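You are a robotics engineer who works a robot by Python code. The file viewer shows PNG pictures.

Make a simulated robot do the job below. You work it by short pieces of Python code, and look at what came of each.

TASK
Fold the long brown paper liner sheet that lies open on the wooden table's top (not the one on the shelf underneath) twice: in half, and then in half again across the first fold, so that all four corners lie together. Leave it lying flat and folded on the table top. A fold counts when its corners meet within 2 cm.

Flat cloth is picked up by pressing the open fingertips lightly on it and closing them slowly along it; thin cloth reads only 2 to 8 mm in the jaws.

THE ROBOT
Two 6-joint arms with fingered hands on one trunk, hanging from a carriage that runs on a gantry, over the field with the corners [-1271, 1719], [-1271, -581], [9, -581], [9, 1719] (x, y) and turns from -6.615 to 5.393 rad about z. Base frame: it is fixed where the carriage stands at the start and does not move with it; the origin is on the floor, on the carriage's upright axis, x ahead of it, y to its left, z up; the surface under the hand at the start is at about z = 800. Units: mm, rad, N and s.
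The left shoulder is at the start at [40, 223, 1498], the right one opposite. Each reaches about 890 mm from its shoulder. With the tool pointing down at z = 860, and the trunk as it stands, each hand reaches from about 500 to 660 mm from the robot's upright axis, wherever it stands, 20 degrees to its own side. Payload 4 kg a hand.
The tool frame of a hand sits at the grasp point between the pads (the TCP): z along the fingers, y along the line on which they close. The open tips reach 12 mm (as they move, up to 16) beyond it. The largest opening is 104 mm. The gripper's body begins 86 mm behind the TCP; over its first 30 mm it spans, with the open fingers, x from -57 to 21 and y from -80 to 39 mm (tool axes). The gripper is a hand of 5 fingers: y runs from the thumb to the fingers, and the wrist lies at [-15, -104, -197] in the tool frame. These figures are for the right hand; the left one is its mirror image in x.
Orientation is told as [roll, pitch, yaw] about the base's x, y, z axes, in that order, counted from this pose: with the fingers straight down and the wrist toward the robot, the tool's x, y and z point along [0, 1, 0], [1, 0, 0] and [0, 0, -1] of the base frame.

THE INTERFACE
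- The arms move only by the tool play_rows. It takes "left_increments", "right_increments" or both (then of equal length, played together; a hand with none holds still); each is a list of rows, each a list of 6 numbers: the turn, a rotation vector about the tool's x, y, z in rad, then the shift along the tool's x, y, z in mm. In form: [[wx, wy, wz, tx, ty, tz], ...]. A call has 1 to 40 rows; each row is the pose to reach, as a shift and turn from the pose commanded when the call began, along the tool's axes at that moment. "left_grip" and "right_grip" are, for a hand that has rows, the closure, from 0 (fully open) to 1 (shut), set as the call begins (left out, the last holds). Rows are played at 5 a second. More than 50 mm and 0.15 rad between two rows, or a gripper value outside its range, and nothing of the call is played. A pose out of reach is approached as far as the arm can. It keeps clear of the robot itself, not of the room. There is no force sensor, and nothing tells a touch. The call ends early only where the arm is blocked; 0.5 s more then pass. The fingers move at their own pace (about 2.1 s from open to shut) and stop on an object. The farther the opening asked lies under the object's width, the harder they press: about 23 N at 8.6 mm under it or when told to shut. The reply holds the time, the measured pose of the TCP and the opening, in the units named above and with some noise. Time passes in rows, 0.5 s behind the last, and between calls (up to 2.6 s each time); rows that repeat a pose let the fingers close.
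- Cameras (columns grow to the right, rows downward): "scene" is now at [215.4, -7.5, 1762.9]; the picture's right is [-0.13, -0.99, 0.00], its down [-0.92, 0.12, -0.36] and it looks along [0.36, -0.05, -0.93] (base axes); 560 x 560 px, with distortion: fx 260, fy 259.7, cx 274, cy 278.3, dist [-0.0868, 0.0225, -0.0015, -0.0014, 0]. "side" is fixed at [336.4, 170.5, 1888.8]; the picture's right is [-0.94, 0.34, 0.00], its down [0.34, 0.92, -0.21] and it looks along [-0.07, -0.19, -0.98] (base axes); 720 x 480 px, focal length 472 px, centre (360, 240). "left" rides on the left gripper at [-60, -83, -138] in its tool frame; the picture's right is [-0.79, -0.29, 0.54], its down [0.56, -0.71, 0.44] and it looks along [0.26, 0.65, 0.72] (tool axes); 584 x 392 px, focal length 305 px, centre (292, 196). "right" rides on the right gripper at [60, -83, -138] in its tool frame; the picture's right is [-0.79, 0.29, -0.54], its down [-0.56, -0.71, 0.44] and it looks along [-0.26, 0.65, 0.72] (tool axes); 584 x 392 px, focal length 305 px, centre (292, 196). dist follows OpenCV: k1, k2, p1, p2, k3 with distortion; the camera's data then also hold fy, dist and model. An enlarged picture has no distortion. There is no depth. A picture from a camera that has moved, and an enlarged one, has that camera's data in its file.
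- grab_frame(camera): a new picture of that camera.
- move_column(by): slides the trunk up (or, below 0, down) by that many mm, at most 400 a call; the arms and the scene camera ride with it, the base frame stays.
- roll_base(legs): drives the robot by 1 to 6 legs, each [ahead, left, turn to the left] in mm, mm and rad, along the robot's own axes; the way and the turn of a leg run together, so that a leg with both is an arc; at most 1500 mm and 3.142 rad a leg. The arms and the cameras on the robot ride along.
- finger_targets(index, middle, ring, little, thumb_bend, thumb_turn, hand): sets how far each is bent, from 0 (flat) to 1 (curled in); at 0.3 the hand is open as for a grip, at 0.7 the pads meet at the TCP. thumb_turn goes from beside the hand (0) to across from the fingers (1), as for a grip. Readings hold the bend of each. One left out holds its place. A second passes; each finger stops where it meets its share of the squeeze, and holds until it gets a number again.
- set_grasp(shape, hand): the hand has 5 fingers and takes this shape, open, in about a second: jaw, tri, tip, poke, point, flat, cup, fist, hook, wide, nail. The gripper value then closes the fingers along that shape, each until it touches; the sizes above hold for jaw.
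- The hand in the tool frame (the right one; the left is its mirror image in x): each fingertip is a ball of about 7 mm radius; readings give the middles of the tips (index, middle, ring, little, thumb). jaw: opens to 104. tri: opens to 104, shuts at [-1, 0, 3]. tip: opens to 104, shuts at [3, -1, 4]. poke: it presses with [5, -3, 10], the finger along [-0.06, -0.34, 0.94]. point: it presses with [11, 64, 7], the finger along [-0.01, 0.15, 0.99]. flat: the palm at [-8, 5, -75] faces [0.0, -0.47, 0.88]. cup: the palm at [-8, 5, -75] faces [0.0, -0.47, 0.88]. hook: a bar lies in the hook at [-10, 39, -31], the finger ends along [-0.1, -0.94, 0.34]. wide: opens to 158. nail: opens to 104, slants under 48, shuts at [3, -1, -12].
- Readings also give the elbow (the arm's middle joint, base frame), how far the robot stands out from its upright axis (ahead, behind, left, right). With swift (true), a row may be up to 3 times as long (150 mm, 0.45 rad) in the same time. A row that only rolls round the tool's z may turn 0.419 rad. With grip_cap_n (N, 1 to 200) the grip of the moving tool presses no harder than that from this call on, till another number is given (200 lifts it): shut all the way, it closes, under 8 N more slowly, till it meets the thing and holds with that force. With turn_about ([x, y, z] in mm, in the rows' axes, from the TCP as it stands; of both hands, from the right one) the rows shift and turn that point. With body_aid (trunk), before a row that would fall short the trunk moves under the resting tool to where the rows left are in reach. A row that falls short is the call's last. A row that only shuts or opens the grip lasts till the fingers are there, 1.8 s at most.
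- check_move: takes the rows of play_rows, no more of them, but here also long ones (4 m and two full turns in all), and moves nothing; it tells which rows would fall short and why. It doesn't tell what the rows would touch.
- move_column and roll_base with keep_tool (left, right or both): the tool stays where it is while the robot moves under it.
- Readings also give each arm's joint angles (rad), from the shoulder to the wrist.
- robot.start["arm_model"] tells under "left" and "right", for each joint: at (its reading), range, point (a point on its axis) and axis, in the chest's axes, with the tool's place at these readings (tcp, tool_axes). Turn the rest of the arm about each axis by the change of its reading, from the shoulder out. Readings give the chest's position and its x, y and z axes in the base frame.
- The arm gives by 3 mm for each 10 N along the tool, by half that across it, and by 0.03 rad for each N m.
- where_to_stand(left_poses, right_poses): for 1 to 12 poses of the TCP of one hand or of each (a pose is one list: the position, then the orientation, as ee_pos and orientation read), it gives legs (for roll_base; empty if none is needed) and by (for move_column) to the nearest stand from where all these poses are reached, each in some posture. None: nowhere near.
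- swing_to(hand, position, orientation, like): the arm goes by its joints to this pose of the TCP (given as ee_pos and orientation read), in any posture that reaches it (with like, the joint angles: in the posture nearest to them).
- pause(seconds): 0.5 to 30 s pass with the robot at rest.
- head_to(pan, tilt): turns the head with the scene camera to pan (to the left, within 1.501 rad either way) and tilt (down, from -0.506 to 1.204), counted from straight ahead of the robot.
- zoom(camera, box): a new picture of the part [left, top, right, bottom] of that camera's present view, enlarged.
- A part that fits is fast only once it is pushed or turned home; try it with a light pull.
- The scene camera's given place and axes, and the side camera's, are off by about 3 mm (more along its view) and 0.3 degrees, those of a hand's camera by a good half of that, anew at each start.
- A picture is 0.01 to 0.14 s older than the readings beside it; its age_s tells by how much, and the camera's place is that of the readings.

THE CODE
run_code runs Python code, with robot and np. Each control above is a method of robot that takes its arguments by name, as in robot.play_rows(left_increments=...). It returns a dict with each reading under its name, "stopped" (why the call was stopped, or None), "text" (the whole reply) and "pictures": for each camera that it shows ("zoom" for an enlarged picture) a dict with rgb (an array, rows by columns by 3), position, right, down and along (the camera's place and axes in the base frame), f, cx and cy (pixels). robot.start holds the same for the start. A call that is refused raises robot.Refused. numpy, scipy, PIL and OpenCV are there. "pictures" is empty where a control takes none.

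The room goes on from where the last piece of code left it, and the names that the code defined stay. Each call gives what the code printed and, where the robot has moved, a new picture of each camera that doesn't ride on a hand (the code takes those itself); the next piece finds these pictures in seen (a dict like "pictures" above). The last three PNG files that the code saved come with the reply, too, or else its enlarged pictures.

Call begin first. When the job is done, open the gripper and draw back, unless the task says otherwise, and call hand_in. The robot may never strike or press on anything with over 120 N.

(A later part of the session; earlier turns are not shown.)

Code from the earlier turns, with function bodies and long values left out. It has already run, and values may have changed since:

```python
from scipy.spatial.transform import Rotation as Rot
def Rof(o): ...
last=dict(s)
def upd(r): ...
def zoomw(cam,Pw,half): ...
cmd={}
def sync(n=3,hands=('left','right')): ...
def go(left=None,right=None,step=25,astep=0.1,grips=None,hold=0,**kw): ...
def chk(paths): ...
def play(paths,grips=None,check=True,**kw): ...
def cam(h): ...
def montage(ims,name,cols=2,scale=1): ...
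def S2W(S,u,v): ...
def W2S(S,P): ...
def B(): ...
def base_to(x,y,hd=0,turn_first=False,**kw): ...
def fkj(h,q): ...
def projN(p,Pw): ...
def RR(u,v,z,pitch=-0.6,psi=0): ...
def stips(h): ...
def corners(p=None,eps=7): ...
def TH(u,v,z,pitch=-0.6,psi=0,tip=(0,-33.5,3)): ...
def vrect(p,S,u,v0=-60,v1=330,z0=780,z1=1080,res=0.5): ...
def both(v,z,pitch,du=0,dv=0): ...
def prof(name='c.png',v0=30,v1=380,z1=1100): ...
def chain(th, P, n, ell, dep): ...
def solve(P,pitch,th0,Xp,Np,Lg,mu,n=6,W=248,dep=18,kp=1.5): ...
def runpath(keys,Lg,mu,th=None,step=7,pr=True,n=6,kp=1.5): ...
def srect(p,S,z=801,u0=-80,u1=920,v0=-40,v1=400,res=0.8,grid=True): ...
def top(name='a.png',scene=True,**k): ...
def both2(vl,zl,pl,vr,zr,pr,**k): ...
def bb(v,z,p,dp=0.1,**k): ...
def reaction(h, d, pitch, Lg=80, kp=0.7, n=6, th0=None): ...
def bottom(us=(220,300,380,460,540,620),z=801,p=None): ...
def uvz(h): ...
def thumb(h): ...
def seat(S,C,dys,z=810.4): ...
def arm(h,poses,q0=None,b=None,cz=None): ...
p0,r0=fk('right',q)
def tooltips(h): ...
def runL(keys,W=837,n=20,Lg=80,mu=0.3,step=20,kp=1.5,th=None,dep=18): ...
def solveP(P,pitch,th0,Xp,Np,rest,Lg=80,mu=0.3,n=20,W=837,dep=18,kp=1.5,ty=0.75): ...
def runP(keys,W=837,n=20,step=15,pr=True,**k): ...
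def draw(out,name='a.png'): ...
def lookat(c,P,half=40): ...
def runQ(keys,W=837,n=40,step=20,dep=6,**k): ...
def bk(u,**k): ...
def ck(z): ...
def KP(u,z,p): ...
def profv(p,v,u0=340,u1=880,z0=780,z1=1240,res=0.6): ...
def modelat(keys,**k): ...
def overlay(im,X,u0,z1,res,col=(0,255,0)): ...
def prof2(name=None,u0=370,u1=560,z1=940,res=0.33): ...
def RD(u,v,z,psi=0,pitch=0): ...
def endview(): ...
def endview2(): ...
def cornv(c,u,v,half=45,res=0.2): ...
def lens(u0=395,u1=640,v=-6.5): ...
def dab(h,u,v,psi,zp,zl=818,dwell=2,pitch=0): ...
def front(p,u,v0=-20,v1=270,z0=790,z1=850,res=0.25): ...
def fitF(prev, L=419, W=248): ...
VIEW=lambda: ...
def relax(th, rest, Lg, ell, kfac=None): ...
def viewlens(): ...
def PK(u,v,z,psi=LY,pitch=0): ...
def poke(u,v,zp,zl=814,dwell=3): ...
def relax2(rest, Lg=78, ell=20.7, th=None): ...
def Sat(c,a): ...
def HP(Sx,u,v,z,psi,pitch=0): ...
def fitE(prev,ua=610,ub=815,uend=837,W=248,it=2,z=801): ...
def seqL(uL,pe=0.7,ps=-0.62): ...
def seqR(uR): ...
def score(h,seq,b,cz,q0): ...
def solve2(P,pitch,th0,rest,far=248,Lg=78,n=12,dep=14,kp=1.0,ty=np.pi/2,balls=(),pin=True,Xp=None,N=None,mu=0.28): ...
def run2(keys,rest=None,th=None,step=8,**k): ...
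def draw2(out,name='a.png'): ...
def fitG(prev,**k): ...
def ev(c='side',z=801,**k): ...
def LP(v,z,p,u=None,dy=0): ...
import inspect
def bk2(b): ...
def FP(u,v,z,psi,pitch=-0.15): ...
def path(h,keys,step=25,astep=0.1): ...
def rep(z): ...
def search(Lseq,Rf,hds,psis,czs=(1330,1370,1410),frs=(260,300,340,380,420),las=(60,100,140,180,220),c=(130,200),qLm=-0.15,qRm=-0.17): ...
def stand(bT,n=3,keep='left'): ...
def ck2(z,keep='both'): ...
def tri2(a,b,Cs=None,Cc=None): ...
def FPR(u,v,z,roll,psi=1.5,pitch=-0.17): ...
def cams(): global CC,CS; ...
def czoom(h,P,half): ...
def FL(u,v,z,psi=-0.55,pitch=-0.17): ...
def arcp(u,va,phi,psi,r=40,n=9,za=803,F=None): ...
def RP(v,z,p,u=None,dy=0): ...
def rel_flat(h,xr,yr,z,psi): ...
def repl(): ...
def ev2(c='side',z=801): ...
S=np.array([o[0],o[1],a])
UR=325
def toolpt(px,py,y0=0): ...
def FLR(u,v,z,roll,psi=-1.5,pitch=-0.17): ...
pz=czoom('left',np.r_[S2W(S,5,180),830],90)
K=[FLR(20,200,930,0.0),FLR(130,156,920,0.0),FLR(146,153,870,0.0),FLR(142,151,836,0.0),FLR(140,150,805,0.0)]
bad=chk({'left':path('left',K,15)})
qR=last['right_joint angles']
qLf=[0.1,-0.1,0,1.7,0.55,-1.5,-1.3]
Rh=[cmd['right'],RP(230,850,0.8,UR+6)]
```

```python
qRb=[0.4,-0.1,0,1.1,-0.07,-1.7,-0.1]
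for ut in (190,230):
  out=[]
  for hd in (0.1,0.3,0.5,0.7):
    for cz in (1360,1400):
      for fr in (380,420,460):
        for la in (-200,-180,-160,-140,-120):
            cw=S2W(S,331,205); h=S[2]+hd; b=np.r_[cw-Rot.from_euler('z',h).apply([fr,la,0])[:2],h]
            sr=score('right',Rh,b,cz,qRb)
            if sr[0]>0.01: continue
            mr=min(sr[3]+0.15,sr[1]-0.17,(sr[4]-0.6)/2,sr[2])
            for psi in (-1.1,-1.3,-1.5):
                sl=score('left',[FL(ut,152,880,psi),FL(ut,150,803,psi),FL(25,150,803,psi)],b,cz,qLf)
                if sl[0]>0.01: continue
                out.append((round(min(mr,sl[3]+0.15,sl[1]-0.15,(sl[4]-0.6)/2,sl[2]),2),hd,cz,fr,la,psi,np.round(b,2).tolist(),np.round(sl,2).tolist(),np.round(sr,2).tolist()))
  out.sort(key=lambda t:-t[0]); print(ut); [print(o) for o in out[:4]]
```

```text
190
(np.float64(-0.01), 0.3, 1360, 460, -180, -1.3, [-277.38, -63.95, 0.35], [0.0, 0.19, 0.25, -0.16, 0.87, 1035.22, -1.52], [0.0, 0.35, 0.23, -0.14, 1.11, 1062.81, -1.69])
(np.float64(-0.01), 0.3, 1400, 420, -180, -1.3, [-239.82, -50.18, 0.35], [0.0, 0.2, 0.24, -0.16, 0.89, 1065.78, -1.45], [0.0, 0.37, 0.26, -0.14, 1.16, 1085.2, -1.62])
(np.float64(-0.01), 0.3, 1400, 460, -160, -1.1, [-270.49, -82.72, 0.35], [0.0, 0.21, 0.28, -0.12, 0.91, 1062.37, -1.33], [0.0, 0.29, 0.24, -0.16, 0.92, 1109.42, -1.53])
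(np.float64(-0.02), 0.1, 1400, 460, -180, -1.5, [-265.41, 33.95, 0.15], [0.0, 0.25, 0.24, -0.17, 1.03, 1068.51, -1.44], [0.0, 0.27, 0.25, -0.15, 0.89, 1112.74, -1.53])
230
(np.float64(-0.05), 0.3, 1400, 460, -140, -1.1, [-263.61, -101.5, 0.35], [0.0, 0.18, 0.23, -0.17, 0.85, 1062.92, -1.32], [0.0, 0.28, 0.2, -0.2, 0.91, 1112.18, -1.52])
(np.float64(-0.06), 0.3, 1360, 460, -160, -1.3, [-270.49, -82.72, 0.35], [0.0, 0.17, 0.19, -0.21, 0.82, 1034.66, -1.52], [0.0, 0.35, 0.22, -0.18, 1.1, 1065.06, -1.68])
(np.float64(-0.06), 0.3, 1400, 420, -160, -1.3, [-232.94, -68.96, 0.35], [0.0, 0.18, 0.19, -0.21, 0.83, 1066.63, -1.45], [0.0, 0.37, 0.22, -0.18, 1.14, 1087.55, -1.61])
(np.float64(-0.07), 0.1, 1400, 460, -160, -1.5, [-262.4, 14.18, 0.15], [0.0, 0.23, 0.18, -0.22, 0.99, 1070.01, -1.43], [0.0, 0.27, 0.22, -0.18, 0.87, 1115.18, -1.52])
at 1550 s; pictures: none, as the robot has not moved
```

```python
play({'left':path('left',[FL(-20,230,960,-1.35,-0.17)],20)})
RPIN=RP(204,809,0.8,UR+6)
b0=np.array(B()); bT=np.array([-268,-12,0.25])
for k in (1,2,3,4):
    b=b0+(bT-b0)*k/4
    if k==1: b[0]+=15
    base_to(b[0],b[1],b[2],turn_first=(k>1),keep_tool='right'); print(B(),uvz('right'),uvz('left'),last['right_joint angles'][1:4])
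    go(right=RPIN,step=3)
montage([ev2('side'),ev2('scene'),cam('right'),cam('left')],'a.png',2)
```

```text
[-281.9, 217.8, -0.129] [332.6 212.4 816.2] [-104.8  200.7  924.5] [-0.093, 0.0, 0.012]
[-277.9, 206.8, -0.127] [332.8 216.1 815.2] [-98.  200.7 924.3] [-0.105, 0.0, 0.014]
clock: 1561.1
left_ee_pos: [192.9, 355.0, 925.0]
left_orientation: [0.0, -0.172, -1.294]
left_gripper_width: 37.4
left_shape: fingers
left_bend: [0.0, 0.0, 0.0, 0.01, 0.7, 0.0]
left_fingertips: [[-15.0, 96.8, -25.3], [9.6, 105.5, -19.4], [34.3, 97.2, -24.4], [59.2, 74.3, -35.6], [-39.8, 57.4, -46.7]]
left_joint angles: [0.077, 0.265, 0.0, 1.95, 0.981, -1.541, -0.908]
left_elbow: [-144.2, 508.2, 1032.4]
right_ee_pos: [228.1, -77.0, 813.9]
right_orientation: [-0.011, 0.785, 0.045]
right_gripper_width: 2.5
right_shape: jaw
right_bend: [0.7, 0.71, 0.71, 0.72, 0.69, 1.0]
right_fingertips: [[5.4, 6.7, 2.7], [-10.6, 2.7, 1.9], [-25.2, 2.1, 0.1], [-43.8, 3.9, -12.2], [-0.1, -9.6, 3.3]]
right_joint angles: [1.026, -0.103, 0.0, 0.016, -0.079, -1.185, -0.056]
right_elbow: [42.7, -24.1, 1206.8]
right hand out of reach, approached as far as the arm can: row 5 (row 5: joint 3 at its end (1 is at the shoulder); short by 4.0 mm and 0.0 rad)
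right joints allow a turn about the tool's z of: [0.0, 0.0]
trunk travel left (down, up): [-533.0, 267.0]
robot x, y, heading: [-277.9, 206.8, -0.127]
stands out: [653.0, 94.0, 388.0, 284.0]
chest position: [-279.7, 207.6, 1359.1]
chest axes: [[0.9916, -0.1294, 0.0018], [0.1294, 0.9916, -0.0002], [-0.0018, 0.0004, 1.0]]
head pan, tilt: [0.0, 1.201]
Traceback (most recent call last):
  File "code229", line 8, in <module>
    go(right=RPIN,step=3)
    ~~^^^^^^^^^^^^^^^^^^^
  File "code7", line 39, in go
    return play({h:interp(cmd[h],t,n)+[t]*hold for h,t in T.items()},grips,**kw)
  File "code9", line 22, in play
    print(r['text']); sync(); raise RuntimeError('stopped %s %s'%(odd,big))
                              ^^^^^^^^^^^^^^^^^^^^^^^^^^^^^^^^^^^^^^^^^^^^^
RuntimeError: stopped ['right hand out of reach, approached as far as the arm can'] ['right']
at 1563 s; pictures: scene, side
```

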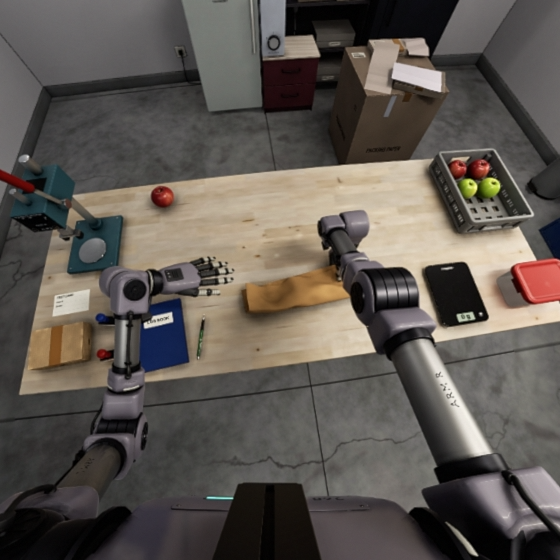

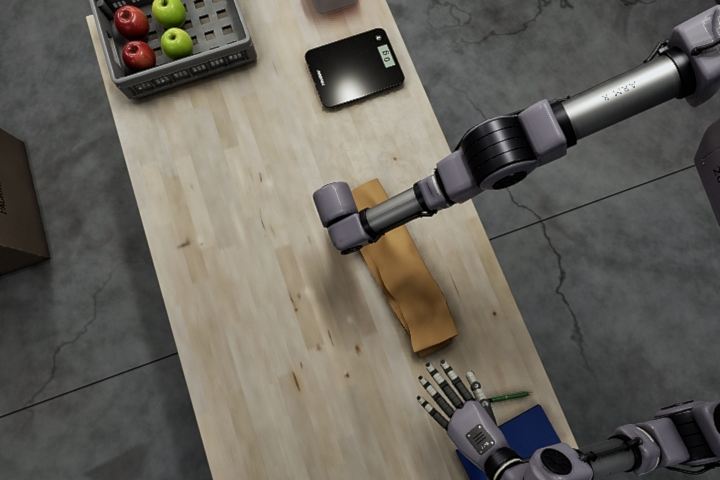

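```python
print(uvz('right'))
u_,v_,z_=uvz('right')
play({'right':path('right',[RP(v_-1,815,0.62,u_)],4,0.04)},check=False)
print(last['right_joint angles'],uvz('right'),last['right_ee_pos'])
if last['right_joint angles'][3]>0.3:
    ck2(1335,'right'); print(last['right_joint angles'])
montage([ev2('side'),ev2('scene')],'a.png',2)
```

```text
[334.  216.6 813.8]
clock: 1563.5
left_ee_pos: [192.1, 354.8, 924.3]
left_orientation: [0.0, -0.172, -1.294]
left_gripper_width: 37.4
left_shape: fingers
left_bend: [0.0, 0.0, 0.0, 0.01, 0.7, 0.0]
left_fingertips: [[-15.0, 96.8, -25.3], [9.6, 105.5, -19.4], [34.3, 97.2, -24.4], [59.2, 74.3, -35.6], [-39.8, 57.4, -46.7]]
left_joint angles: [0.077, 0.265, 0.0, 1.95, 0.981, -1.541, -0.908]
left_elbow: [-144.2, 508.2, 1032.4]
right_ee_pos: [228.1, -76.2, 814.8]
right_orientation: [-0.004, 0.784, 0.053]
right_gripper_width: 2.2
right_shape: jaw
right_bend: [0.71, 0.72, 0.71, 0.72, 0.68, 1.0]
right_fingertips: [[5.4, 6.7, 2.7], [-10.0, 2.9, 2.5], [-25.2, 2.1, 0.1], [-43.8, 3.9, -12.2], [-0.1, -9.6, 3.3]]
right_joint angles: [0.993, -0.101, 0.0, 0.087, -0.077, -1.222, -0.065]
right_elbow: [34.3, -20.9, 1197.6]
right hand out of reach, approached as far as the arm can: row 2 (row 2: joint 3 at its end (1 is at the shoulder); short by 3.0 mm and 0.052 rad)
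right joints allow a turn about the tool's z of: [0.0, 0.0]
trunk travel left (down, up): [-533.0, 267.0]
robot x, y, heading: [-278.0, 206.8, -0.127]
stands out: [654.0, 94.0, 388.0, 284.0]
chest position: [-280.1, 207.6, 1359.1]
chest axes: [[0.9916, -0.1296, 0.0015], [0.1296, 0.9916, -0.0002], [-0.0015, 0.0004, 1.0]]
head pan, tilt: [0.0, 1.201]
Traceback (most recent call last):
  File "code230", line 3, in <module>
    play({'right':path('right',[RP(v_-1,815,0.62,u_)],4,0.04)},check=False)
    ~~~~^^^^^^^^^^^^^^^^^^^^^^^^^^^^^^^^^^^^^^^^^^^^^^^^^^^^^^^^^^^^^^^^^^^
  File "code9", line 22, in play
    print(r['text']); sync(); raise RuntimeError('stopped %s %s'%(odd,big))
                              ^^^^^^^^^^^^^^^^^^^^^^^^^^^^^^^^^^^^^^^^^^^^^
RuntimeError: stopped ['right hand out of reach, approached as far as the arm can'] []
at 1565 s; pictures: scene, side
```

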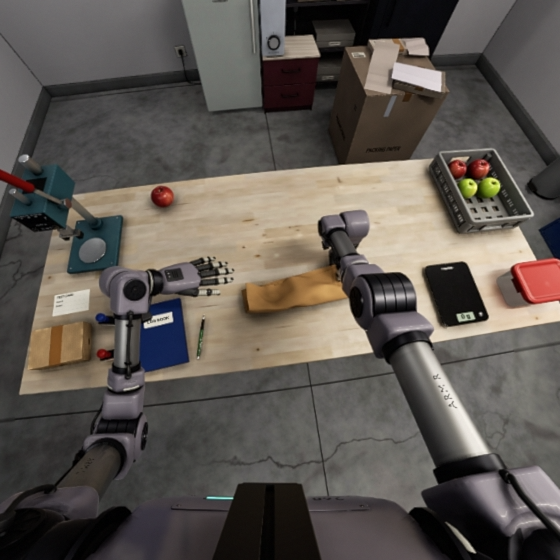

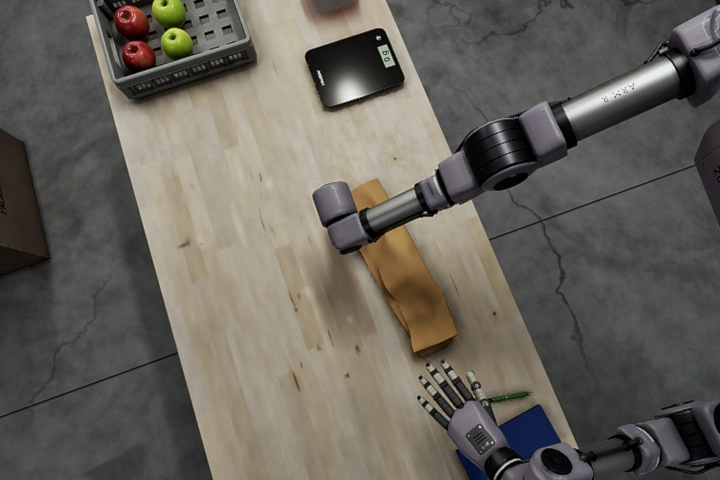

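```python
q0=np.array(last['right_joint angles'])
o=arm('right',[cmd['right']]*3,q0=[0.6,-0.1,0,0.9,-0.07,-1.6,-0.07])[-1]; print(np.round(o,3))
q1=o[3:]
for t in np.linspace(0,1,7):
    p,r,J,ps_=fkj('right',q0+(q1-q0)*t); 
    if t==0: p0=p
    print(round(t,2),np.round(p-p0,1))
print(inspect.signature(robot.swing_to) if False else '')
```

```text
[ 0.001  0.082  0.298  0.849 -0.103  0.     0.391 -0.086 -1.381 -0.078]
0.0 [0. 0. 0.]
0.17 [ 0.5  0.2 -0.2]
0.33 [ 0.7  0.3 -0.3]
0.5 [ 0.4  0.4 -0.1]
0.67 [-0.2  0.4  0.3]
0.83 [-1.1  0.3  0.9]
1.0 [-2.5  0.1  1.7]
at 1565 s; pictures: none, as the robot has not moved
```

```python
u_,v_,z_=uvz('right')
T=RP(v_-1,z_+3,0.66,u_)
o=arm('right',[T]*3,q0=[0.6,-0.1,0,0.9,-0.07,-1.6,-0.07])[-1]; print(np.round(o,3)); q1=o[3:]
for t in np.linspace(0,1,7):
    p,r,J,ps_=fkj('right',q0+(q1-q0)*t); print(round(t,2),np.round(p-p0,1))
ori=[0.0,0.66,float(S[2])]
print(np.round(Rof(ori)-T[1],3).max())
r=upd(robot.swing_to(hand='right',position=[float(x) for x in T[0]],orientation=ori,like=[float(x) for x in q1])); sync()
print(r['stopped'],last['right_joint angles'],uvz('right'),last['right_gripper_width'])
montage([ev2('side'),ev2('scene')],'a.png',2)
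```

```text
[ 0.     0.239  0.297  0.648 -0.104  0.     0.801 -0.085 -1.465 -0.105]
0.0 [0. 0. 0.]
0.17 [ 4.4  1.1 -2.3]
0.33 [ 6.8  1.8 -3.4]
0.5 [ 7.2  2.  -3.2]
0.67 [ 5.7  1.8 -1.8]
0.83 [2.2 1.1 0.8]
1.0 [-3.3 -0.1  4.6]
0.0
None [0.672, -0.103, 0.0, 0.752, -0.086, -1.442, -0.106] [333.1 216.6 818.4] 1.5
at 1568 s; pictures: scene, side, a.png
```

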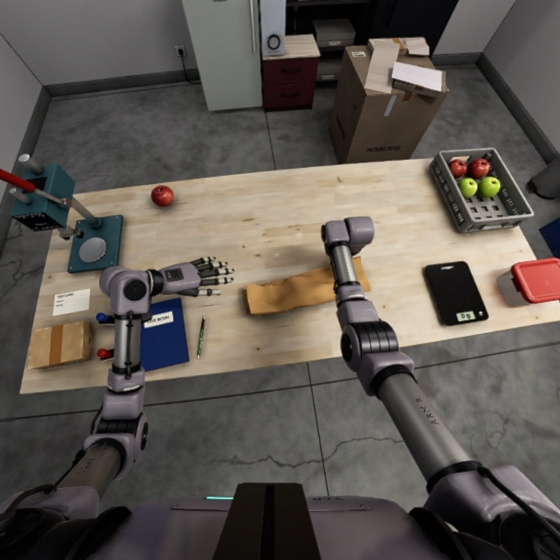

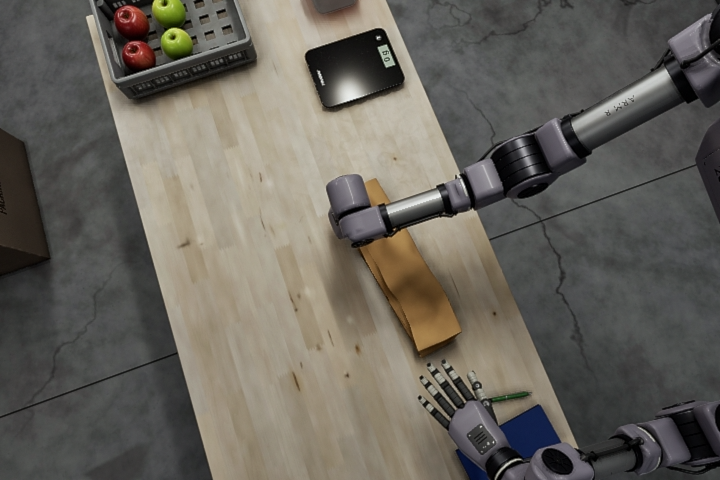

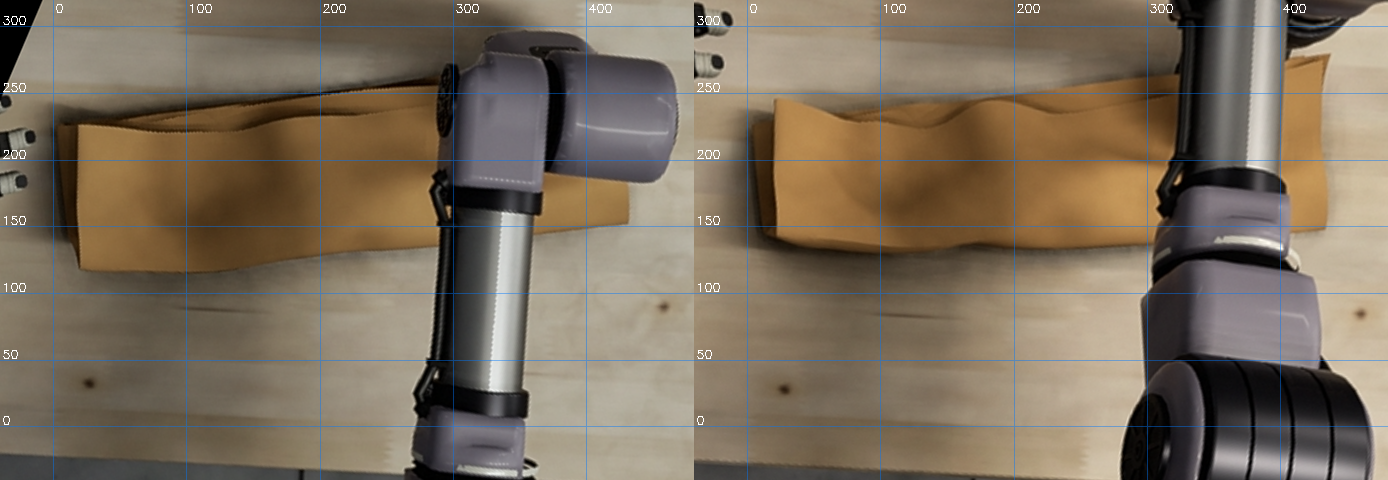

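```python
c=S2W(S,4,226); a=S[2]+0.125
o=c-S2W(np.array([0,0,a]),0,248); S=np.array([o[0],o[1],a]); print(S,uvz('right'))
u_,v_,z_=uvz('right')
go(right=RP(v_+1,814,0.66,u_,-0.08),step=2,astep=0.02)
cw=cmd['right'][0][:2]; h=S[2]+0.2; bT=np.r_[cw-Rot.from_euler('z',h).apply([435,-178,0])[:2],h]; print(bT)
b0=np.array(B())
def relb(b): return Rot.from_euler('z',-b[2]).apply([cw[0]-b[0],cw[1]-b[1],0])[:2]
r0=relb(b0); print(r0)
plan=[]
for k,(f,l,hh) in enumerate([(480,-215,0),(440,-215,0.25),(435,-205,0.5),(435,-195,0.75),(435,-178,1)]):
    hk=b0[2]+(bT[2]-b0[2])*hh; plan.append(np.r_[cw-Rot.from_euler('z',hk).apply([f,l,0])[:2],hk])
q=last['right_joint angles']; bp=b0
for b in plan:
    mid=np.r_[bp[:2],b[2]]
    o1=arm('right',[cmd['right']],q0=q,b=mid)[-1]; o2=arm('right',[cmd['right']],q0=o1[3:],b=b)[-1]; q=o2[3:]; bp=b
    print(np.round(b,2),np.round(o1[[0,1,4,6]],2),np.round(o2[[0,1,4,6]],2))
```

```text
[-23.502 209.514   0.176] [325.4 197.6 818.4]
[-240.861  -70.337    0.376]
[ 538.848 -216.281]
[-219.79  198.08   -0.13] [ 0.    0.22 -0.11  0.75] [ 0.    0.37 -0.13  1.14]
[-210.64  139.52   -0.  ] [ 0.    0.42 -0.    1.31] [ 0.    0.44 -0.13  1.34]
[-228.     73.32    0.12] [ 0.    0.47 -0.    1.49] [ 0.    0.45 -0.15  1.37]
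[-240.65    5.08    0.25] [ 0.    0.48 -0.02  1.51] [ 0.    0.46 -0.16  1.38]
[-240.86  -70.34    0.38] [ 0.    0.49 -0.03  1.52] [ 0.    0.46 -0.19  1.38]
at 1569 s; pictures: scene, side
```

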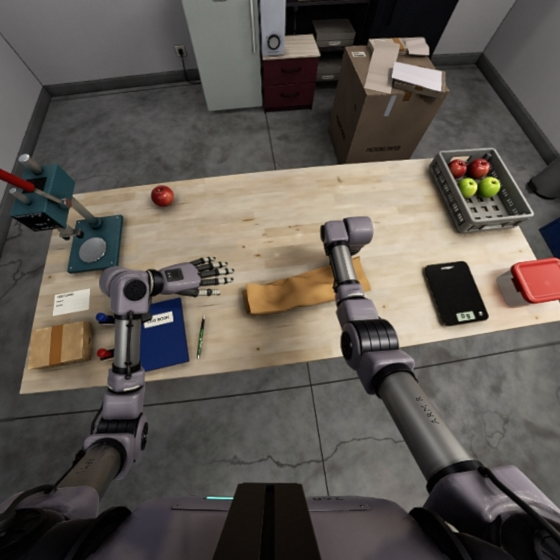

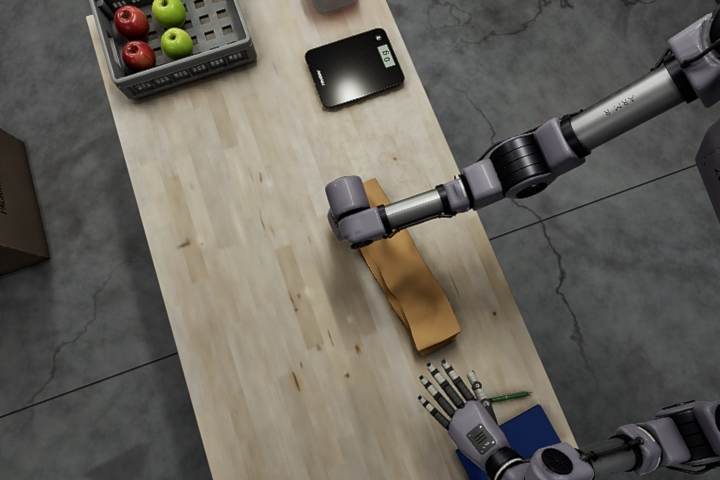

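```python
plan[-1]=np.r_[cw-Rot.from_euler('z',bT[2]).apply([450,-188,0])[:2],bT[2]]
for k,b in enumerate(plan):
    base_to(b[0],b[1],b[2],turn_first=True,keep_tool='right'); print(B(),uvz('right'),uvz('left'),last['right_joint angles'][1:4],last['stopped'])
    if k==0:
        u1,v1,z1=uvz('right'); go(right=RP(v1,814,0.76,u1,-0.08),step=2,astep=0.04)
ck2(1380,'right')
cams(); montage([ev2('side'),ev2('scene'),cam('right'),cam('left')],'a.png',2)
```

```text
[-225.6, 199.4, -0.132] [326.4 199.2 816.2] [-88.1 290.6 925. ] [-0.127, 0.0, 1.131] None
[-212.6, 137.5, -0.007] [325.5 200.5 816.6] [-81.7 279.  923.8] [-0.14, 0.0, 1.215] None
[-228.8, 76.8, 0.132] [327.3 200.  817.4] [-85.8 233.1 924.3] [-0.138, 0.0, 1.279] None
[-243.4, 4.6, 0.248] [325.5 198.5 817.3] [-73.3 182.1 923.1] [-0.152, 0.0, 1.279] None
[-262.5, -63.7, 0.379] [325.6 199.9 819.6] [-61.7 115.7 924.7] [-0.136, 0.0, 1.23] None
col None 1377.5 [-61.3 117.7 942.4] [325.6 200.  819.3]
at 1598 s; pictures: scene, side, a.png
```

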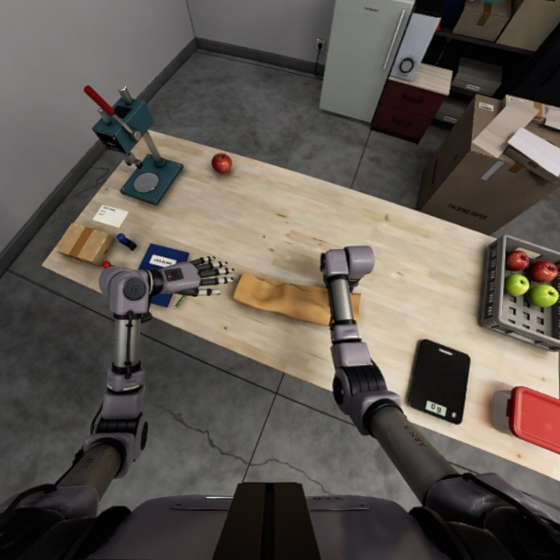

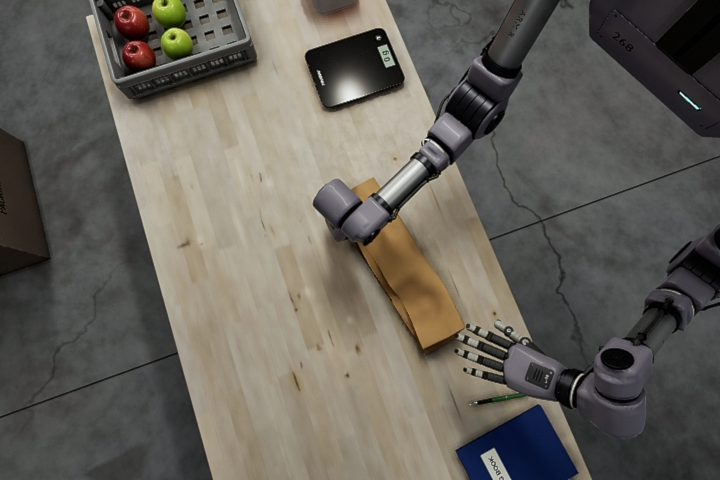

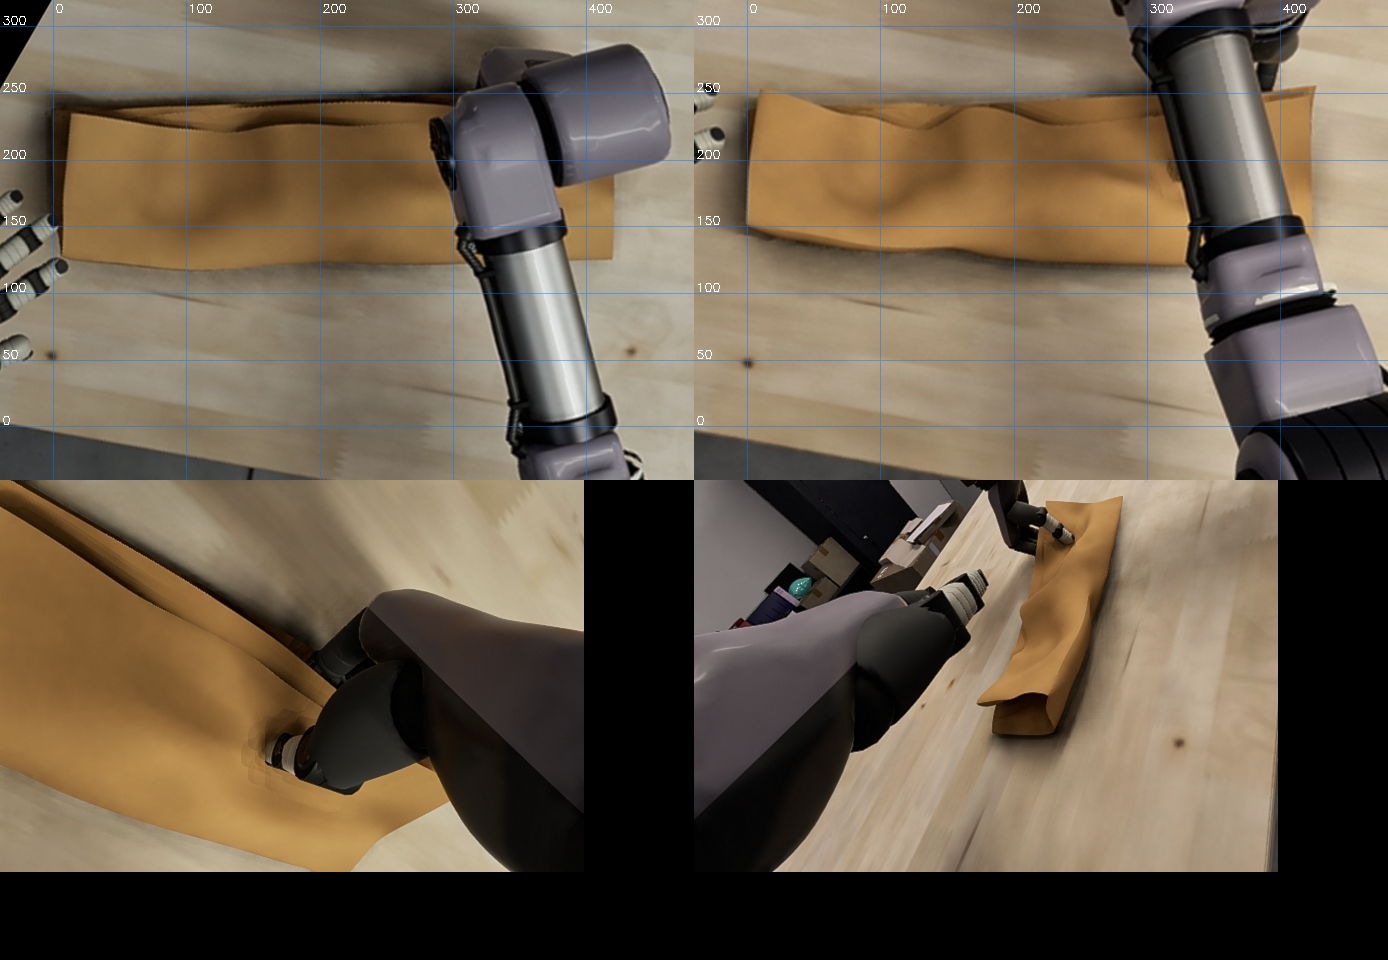

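```python
c=S2W(S,0,238); a=S[2]+0.04
o=c-S2W(np.array([0,0,a]),0,248); S=np.array([o[0],o[1],a]); print(S,uvz('right'))
u1,v1,z1=uvz('right')
go(right=RP(v1+4,818,0.76,u1+1,-0.11),step=2,astep=0.02)
go(right=RP(v1+4,810,0.76,u1+1,-0.11),step=2,hold=1); print(np.round(last['right_ee_pos'][2]-810,1),last['right_gripper_width'])
PL=-1.4
for ut in (190,175,160):
    K=[FL(60,160,935,PL),FL(ut-10,158,905,PL),FL(ut+2,157,865,PL),FL(ut,159,834,PL),FL(ut,160,803,PL)]
    bad=chk({'left':path('left',K,15)}); print(ut,bad)
    if not bad: break
if not bad:
    play({'left':path('left',K[:2],20)})
    play({'left':path('left',K[2:4],6,0.05)})
    montage([ev2('side'),ev2('scene'),cam('right'),cam('left')],'a.png',2)
```

```text
[-31.412 198.031   0.216] [323.8 197.  819.3]
4.4 0.2
190 [('left hand would fall short', "row 14, 15, 16, 17, 18 (row 14: the arm would meet the robot's body; short by 15.0 mm and 0.0 rad; another posture of the arm reaches the last pose; with body_aid the robot looks for a place from which the rows are in reach)")]
175 []
at 1606 s; pictures: scene, side, a.png
```

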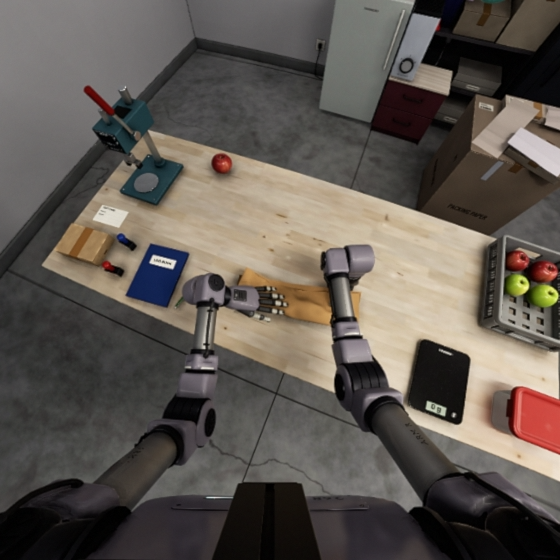

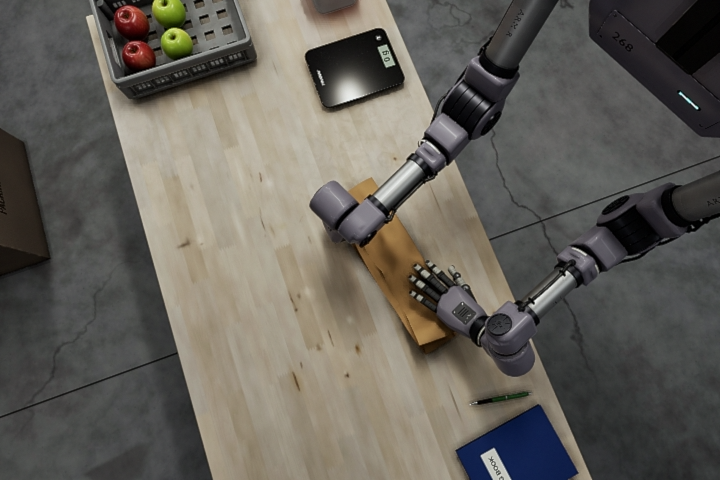

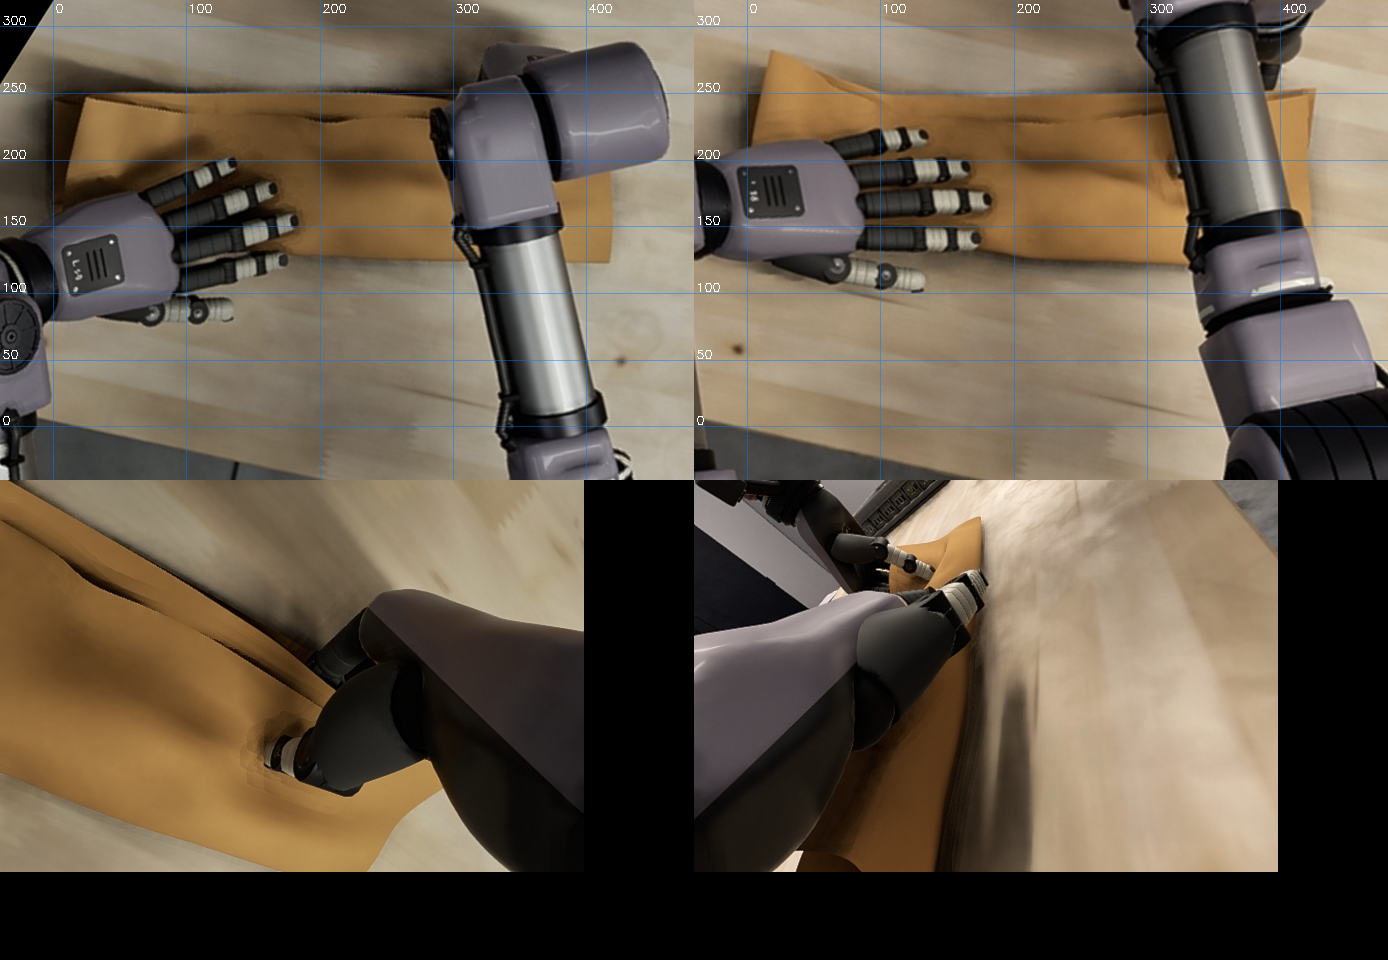

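```python
upd(robot.finger_targets(thumb_bend=0.62,hand='right')); print(last['right_gripper_width'],last['right_bend'],np.round(stips('right')).tolist())
a0=ev2('side')
play({'left':path('left',[FL(175,167,828,PL)],3,0.05)})
montage([a0,ev2('side'),ev2('scene'),cam('right')],'a.png',2)
```

```text
6.9 [0.72, 0.73, 0.71, 0.72, 0.63, 1.0] [[321.0, 204.0, 810.0], [337.0, 201.0, 812.0], [353.0, 200.0, 811.0], [372.0, 208.0, 821.0], [328.0, 188.0, 822.0]]
at 1609 s; pictures: scene, side, a.png
```

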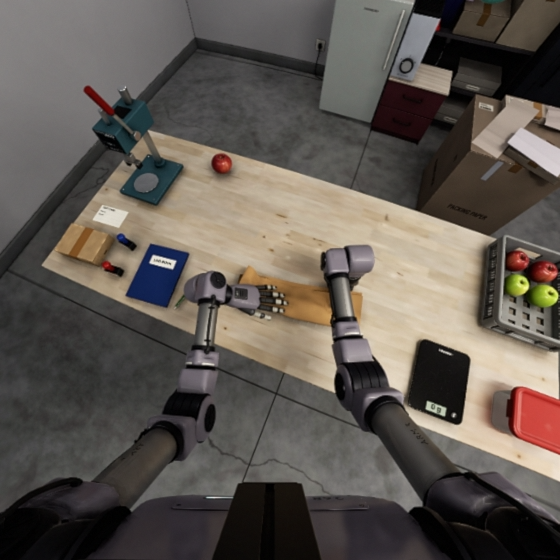

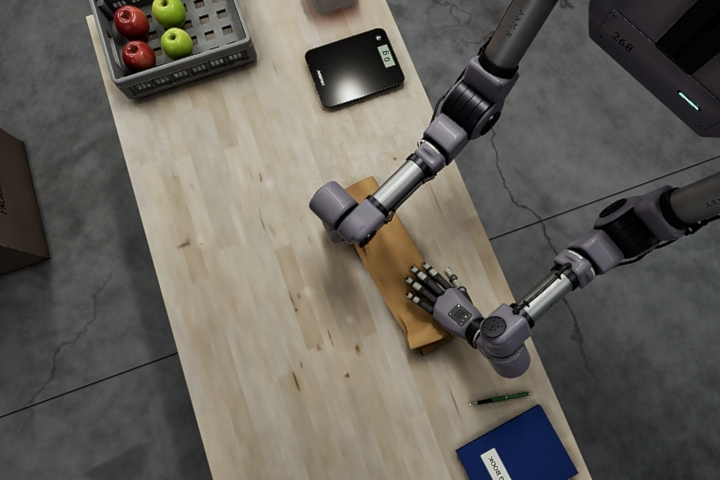

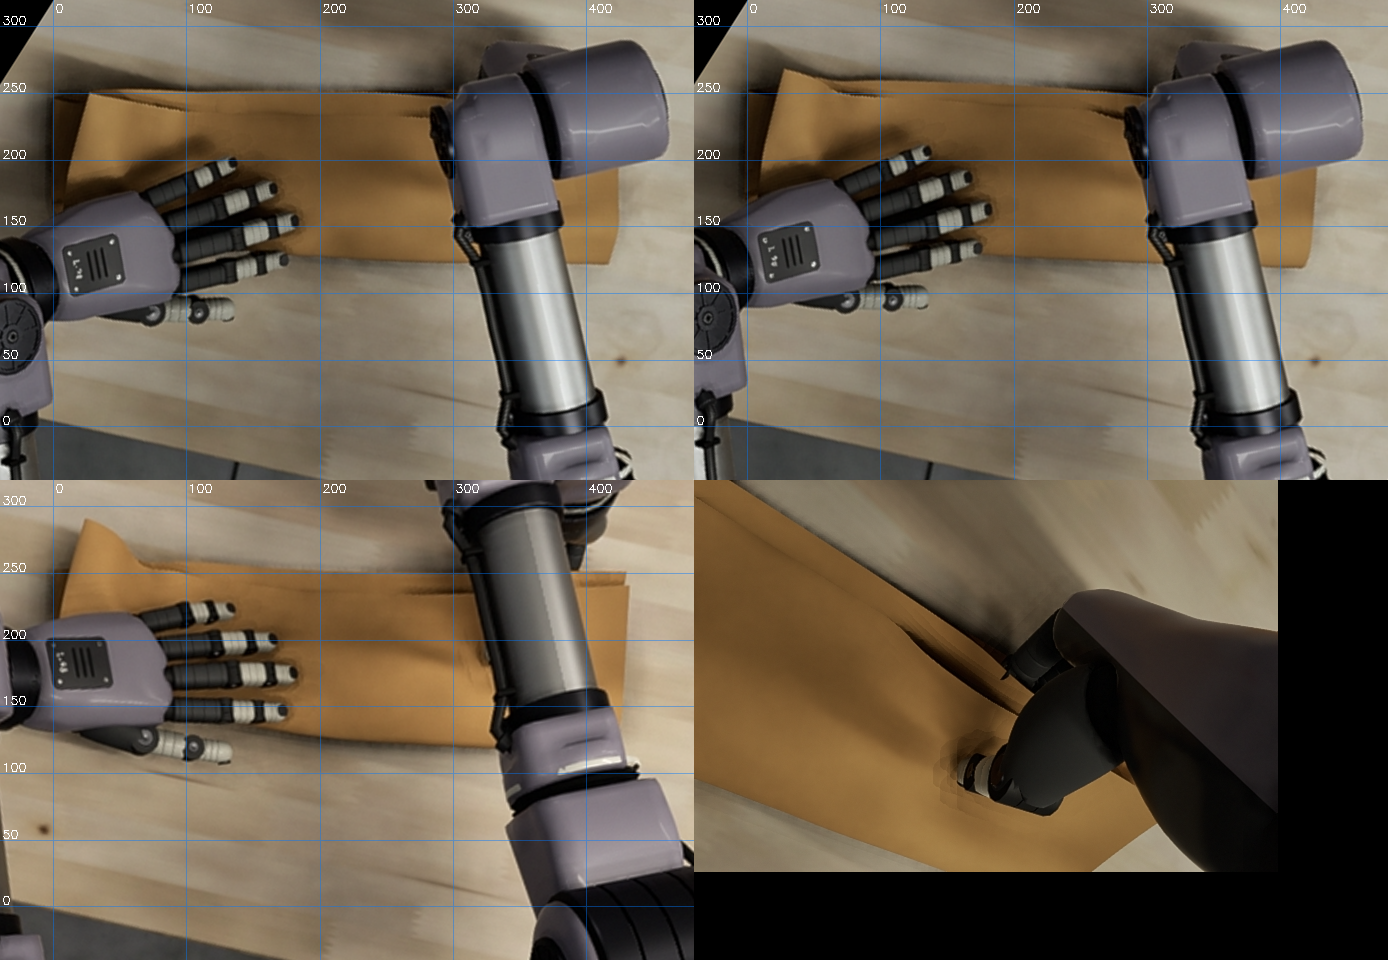

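```python
play({'left':path('left',[FL(175,166,812,PL),FL(175,166,800,PL)],4,0.05)+[FL(175,166,800,PL)]*10}); repl()
z1=zoomw('side',np.r_[S2W(S,120,190),810],60)
montage([ev2('side'),ev2('scene'),z1,cam('left')],'a.png',2)
```

```text
5.3 [[167.0, 141.0, 815.0], [175.0, 169.0, 813.0], [161.0, 191.0, 814.0], [131.0, 211.0, 820.0], [129.0, 110.0, 827.0]] [0.0, 0.0, 0.0, 0.01, 0.7, 0.0] [0.009, -0.192, -1.188]
at 1612 s; pictures: scene, side, a.png
```

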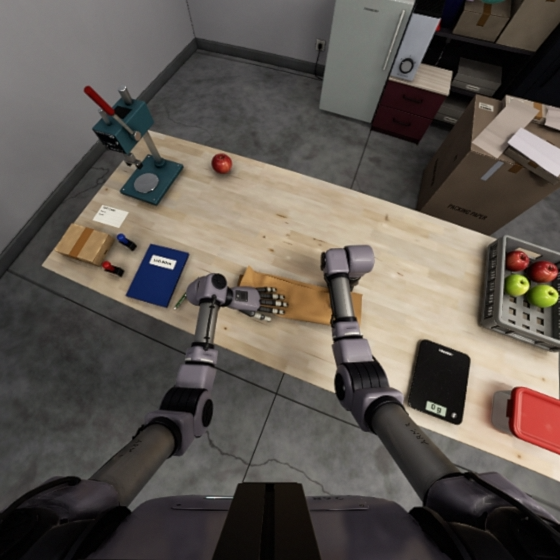

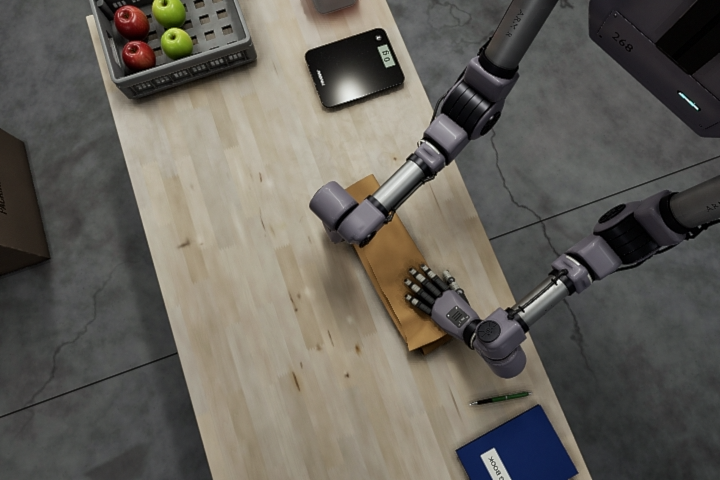

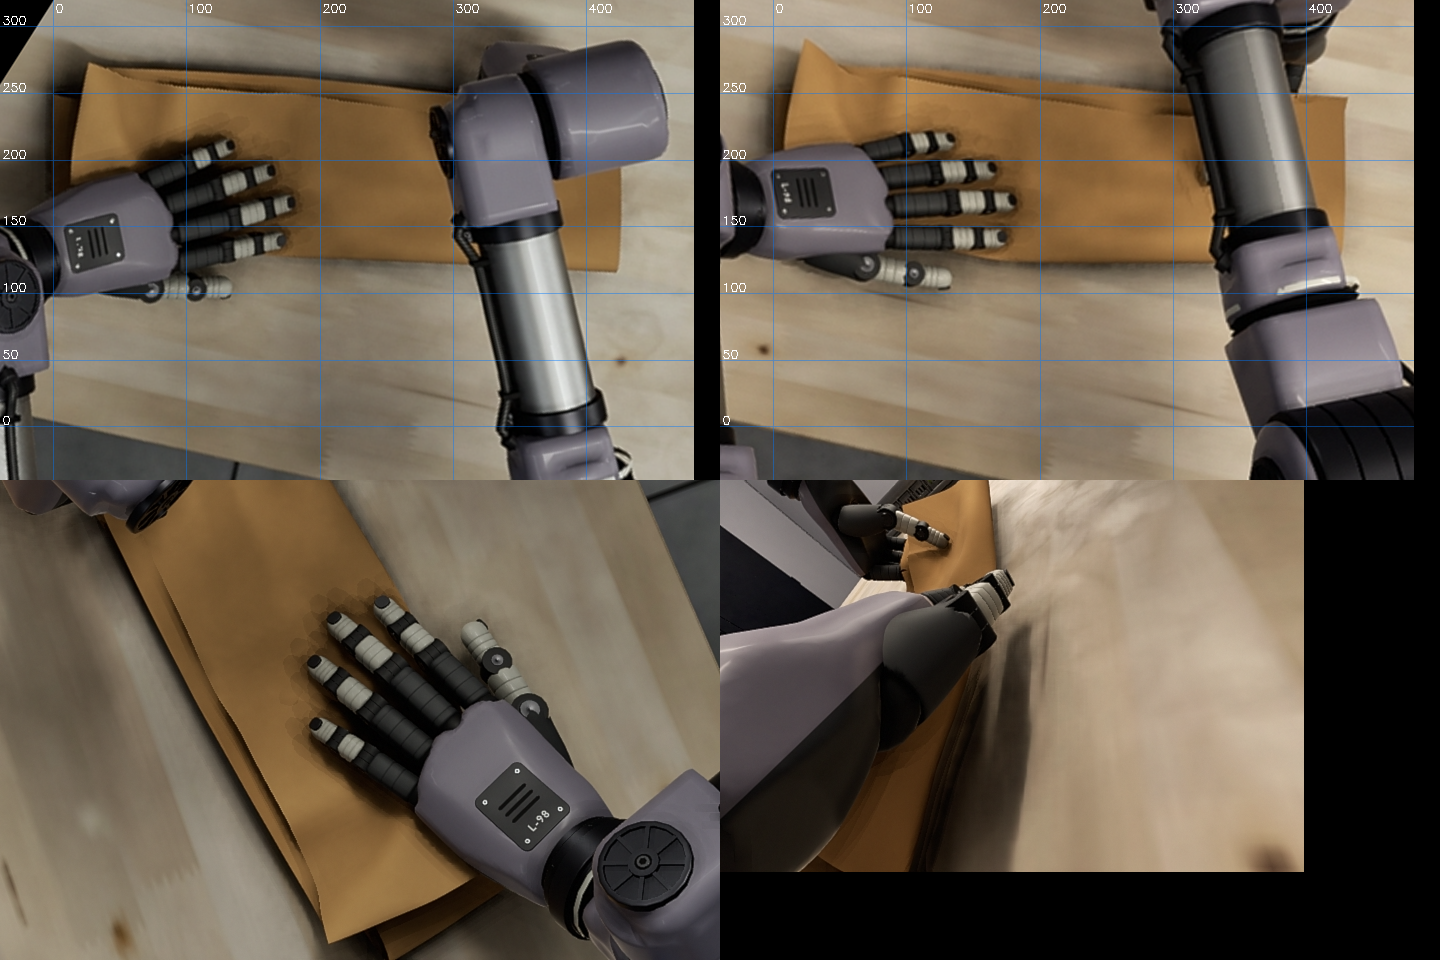

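```python
play({'left':path('left',[FL(175,166,815,PL),FL(170,166,865,PL)],8,0.05)})
a0=ev2('side')
play({'left':path('left',[FL(120,166,885,PL),FL(118,165,855,PL),FL(115,162,828,PL)],7,0.05)})
montage([a0,ev2('side'),ev2('scene'),cam('left')],'a.png',2)
```

```text
at 1618 s; pictures: scene, side, a.png
```

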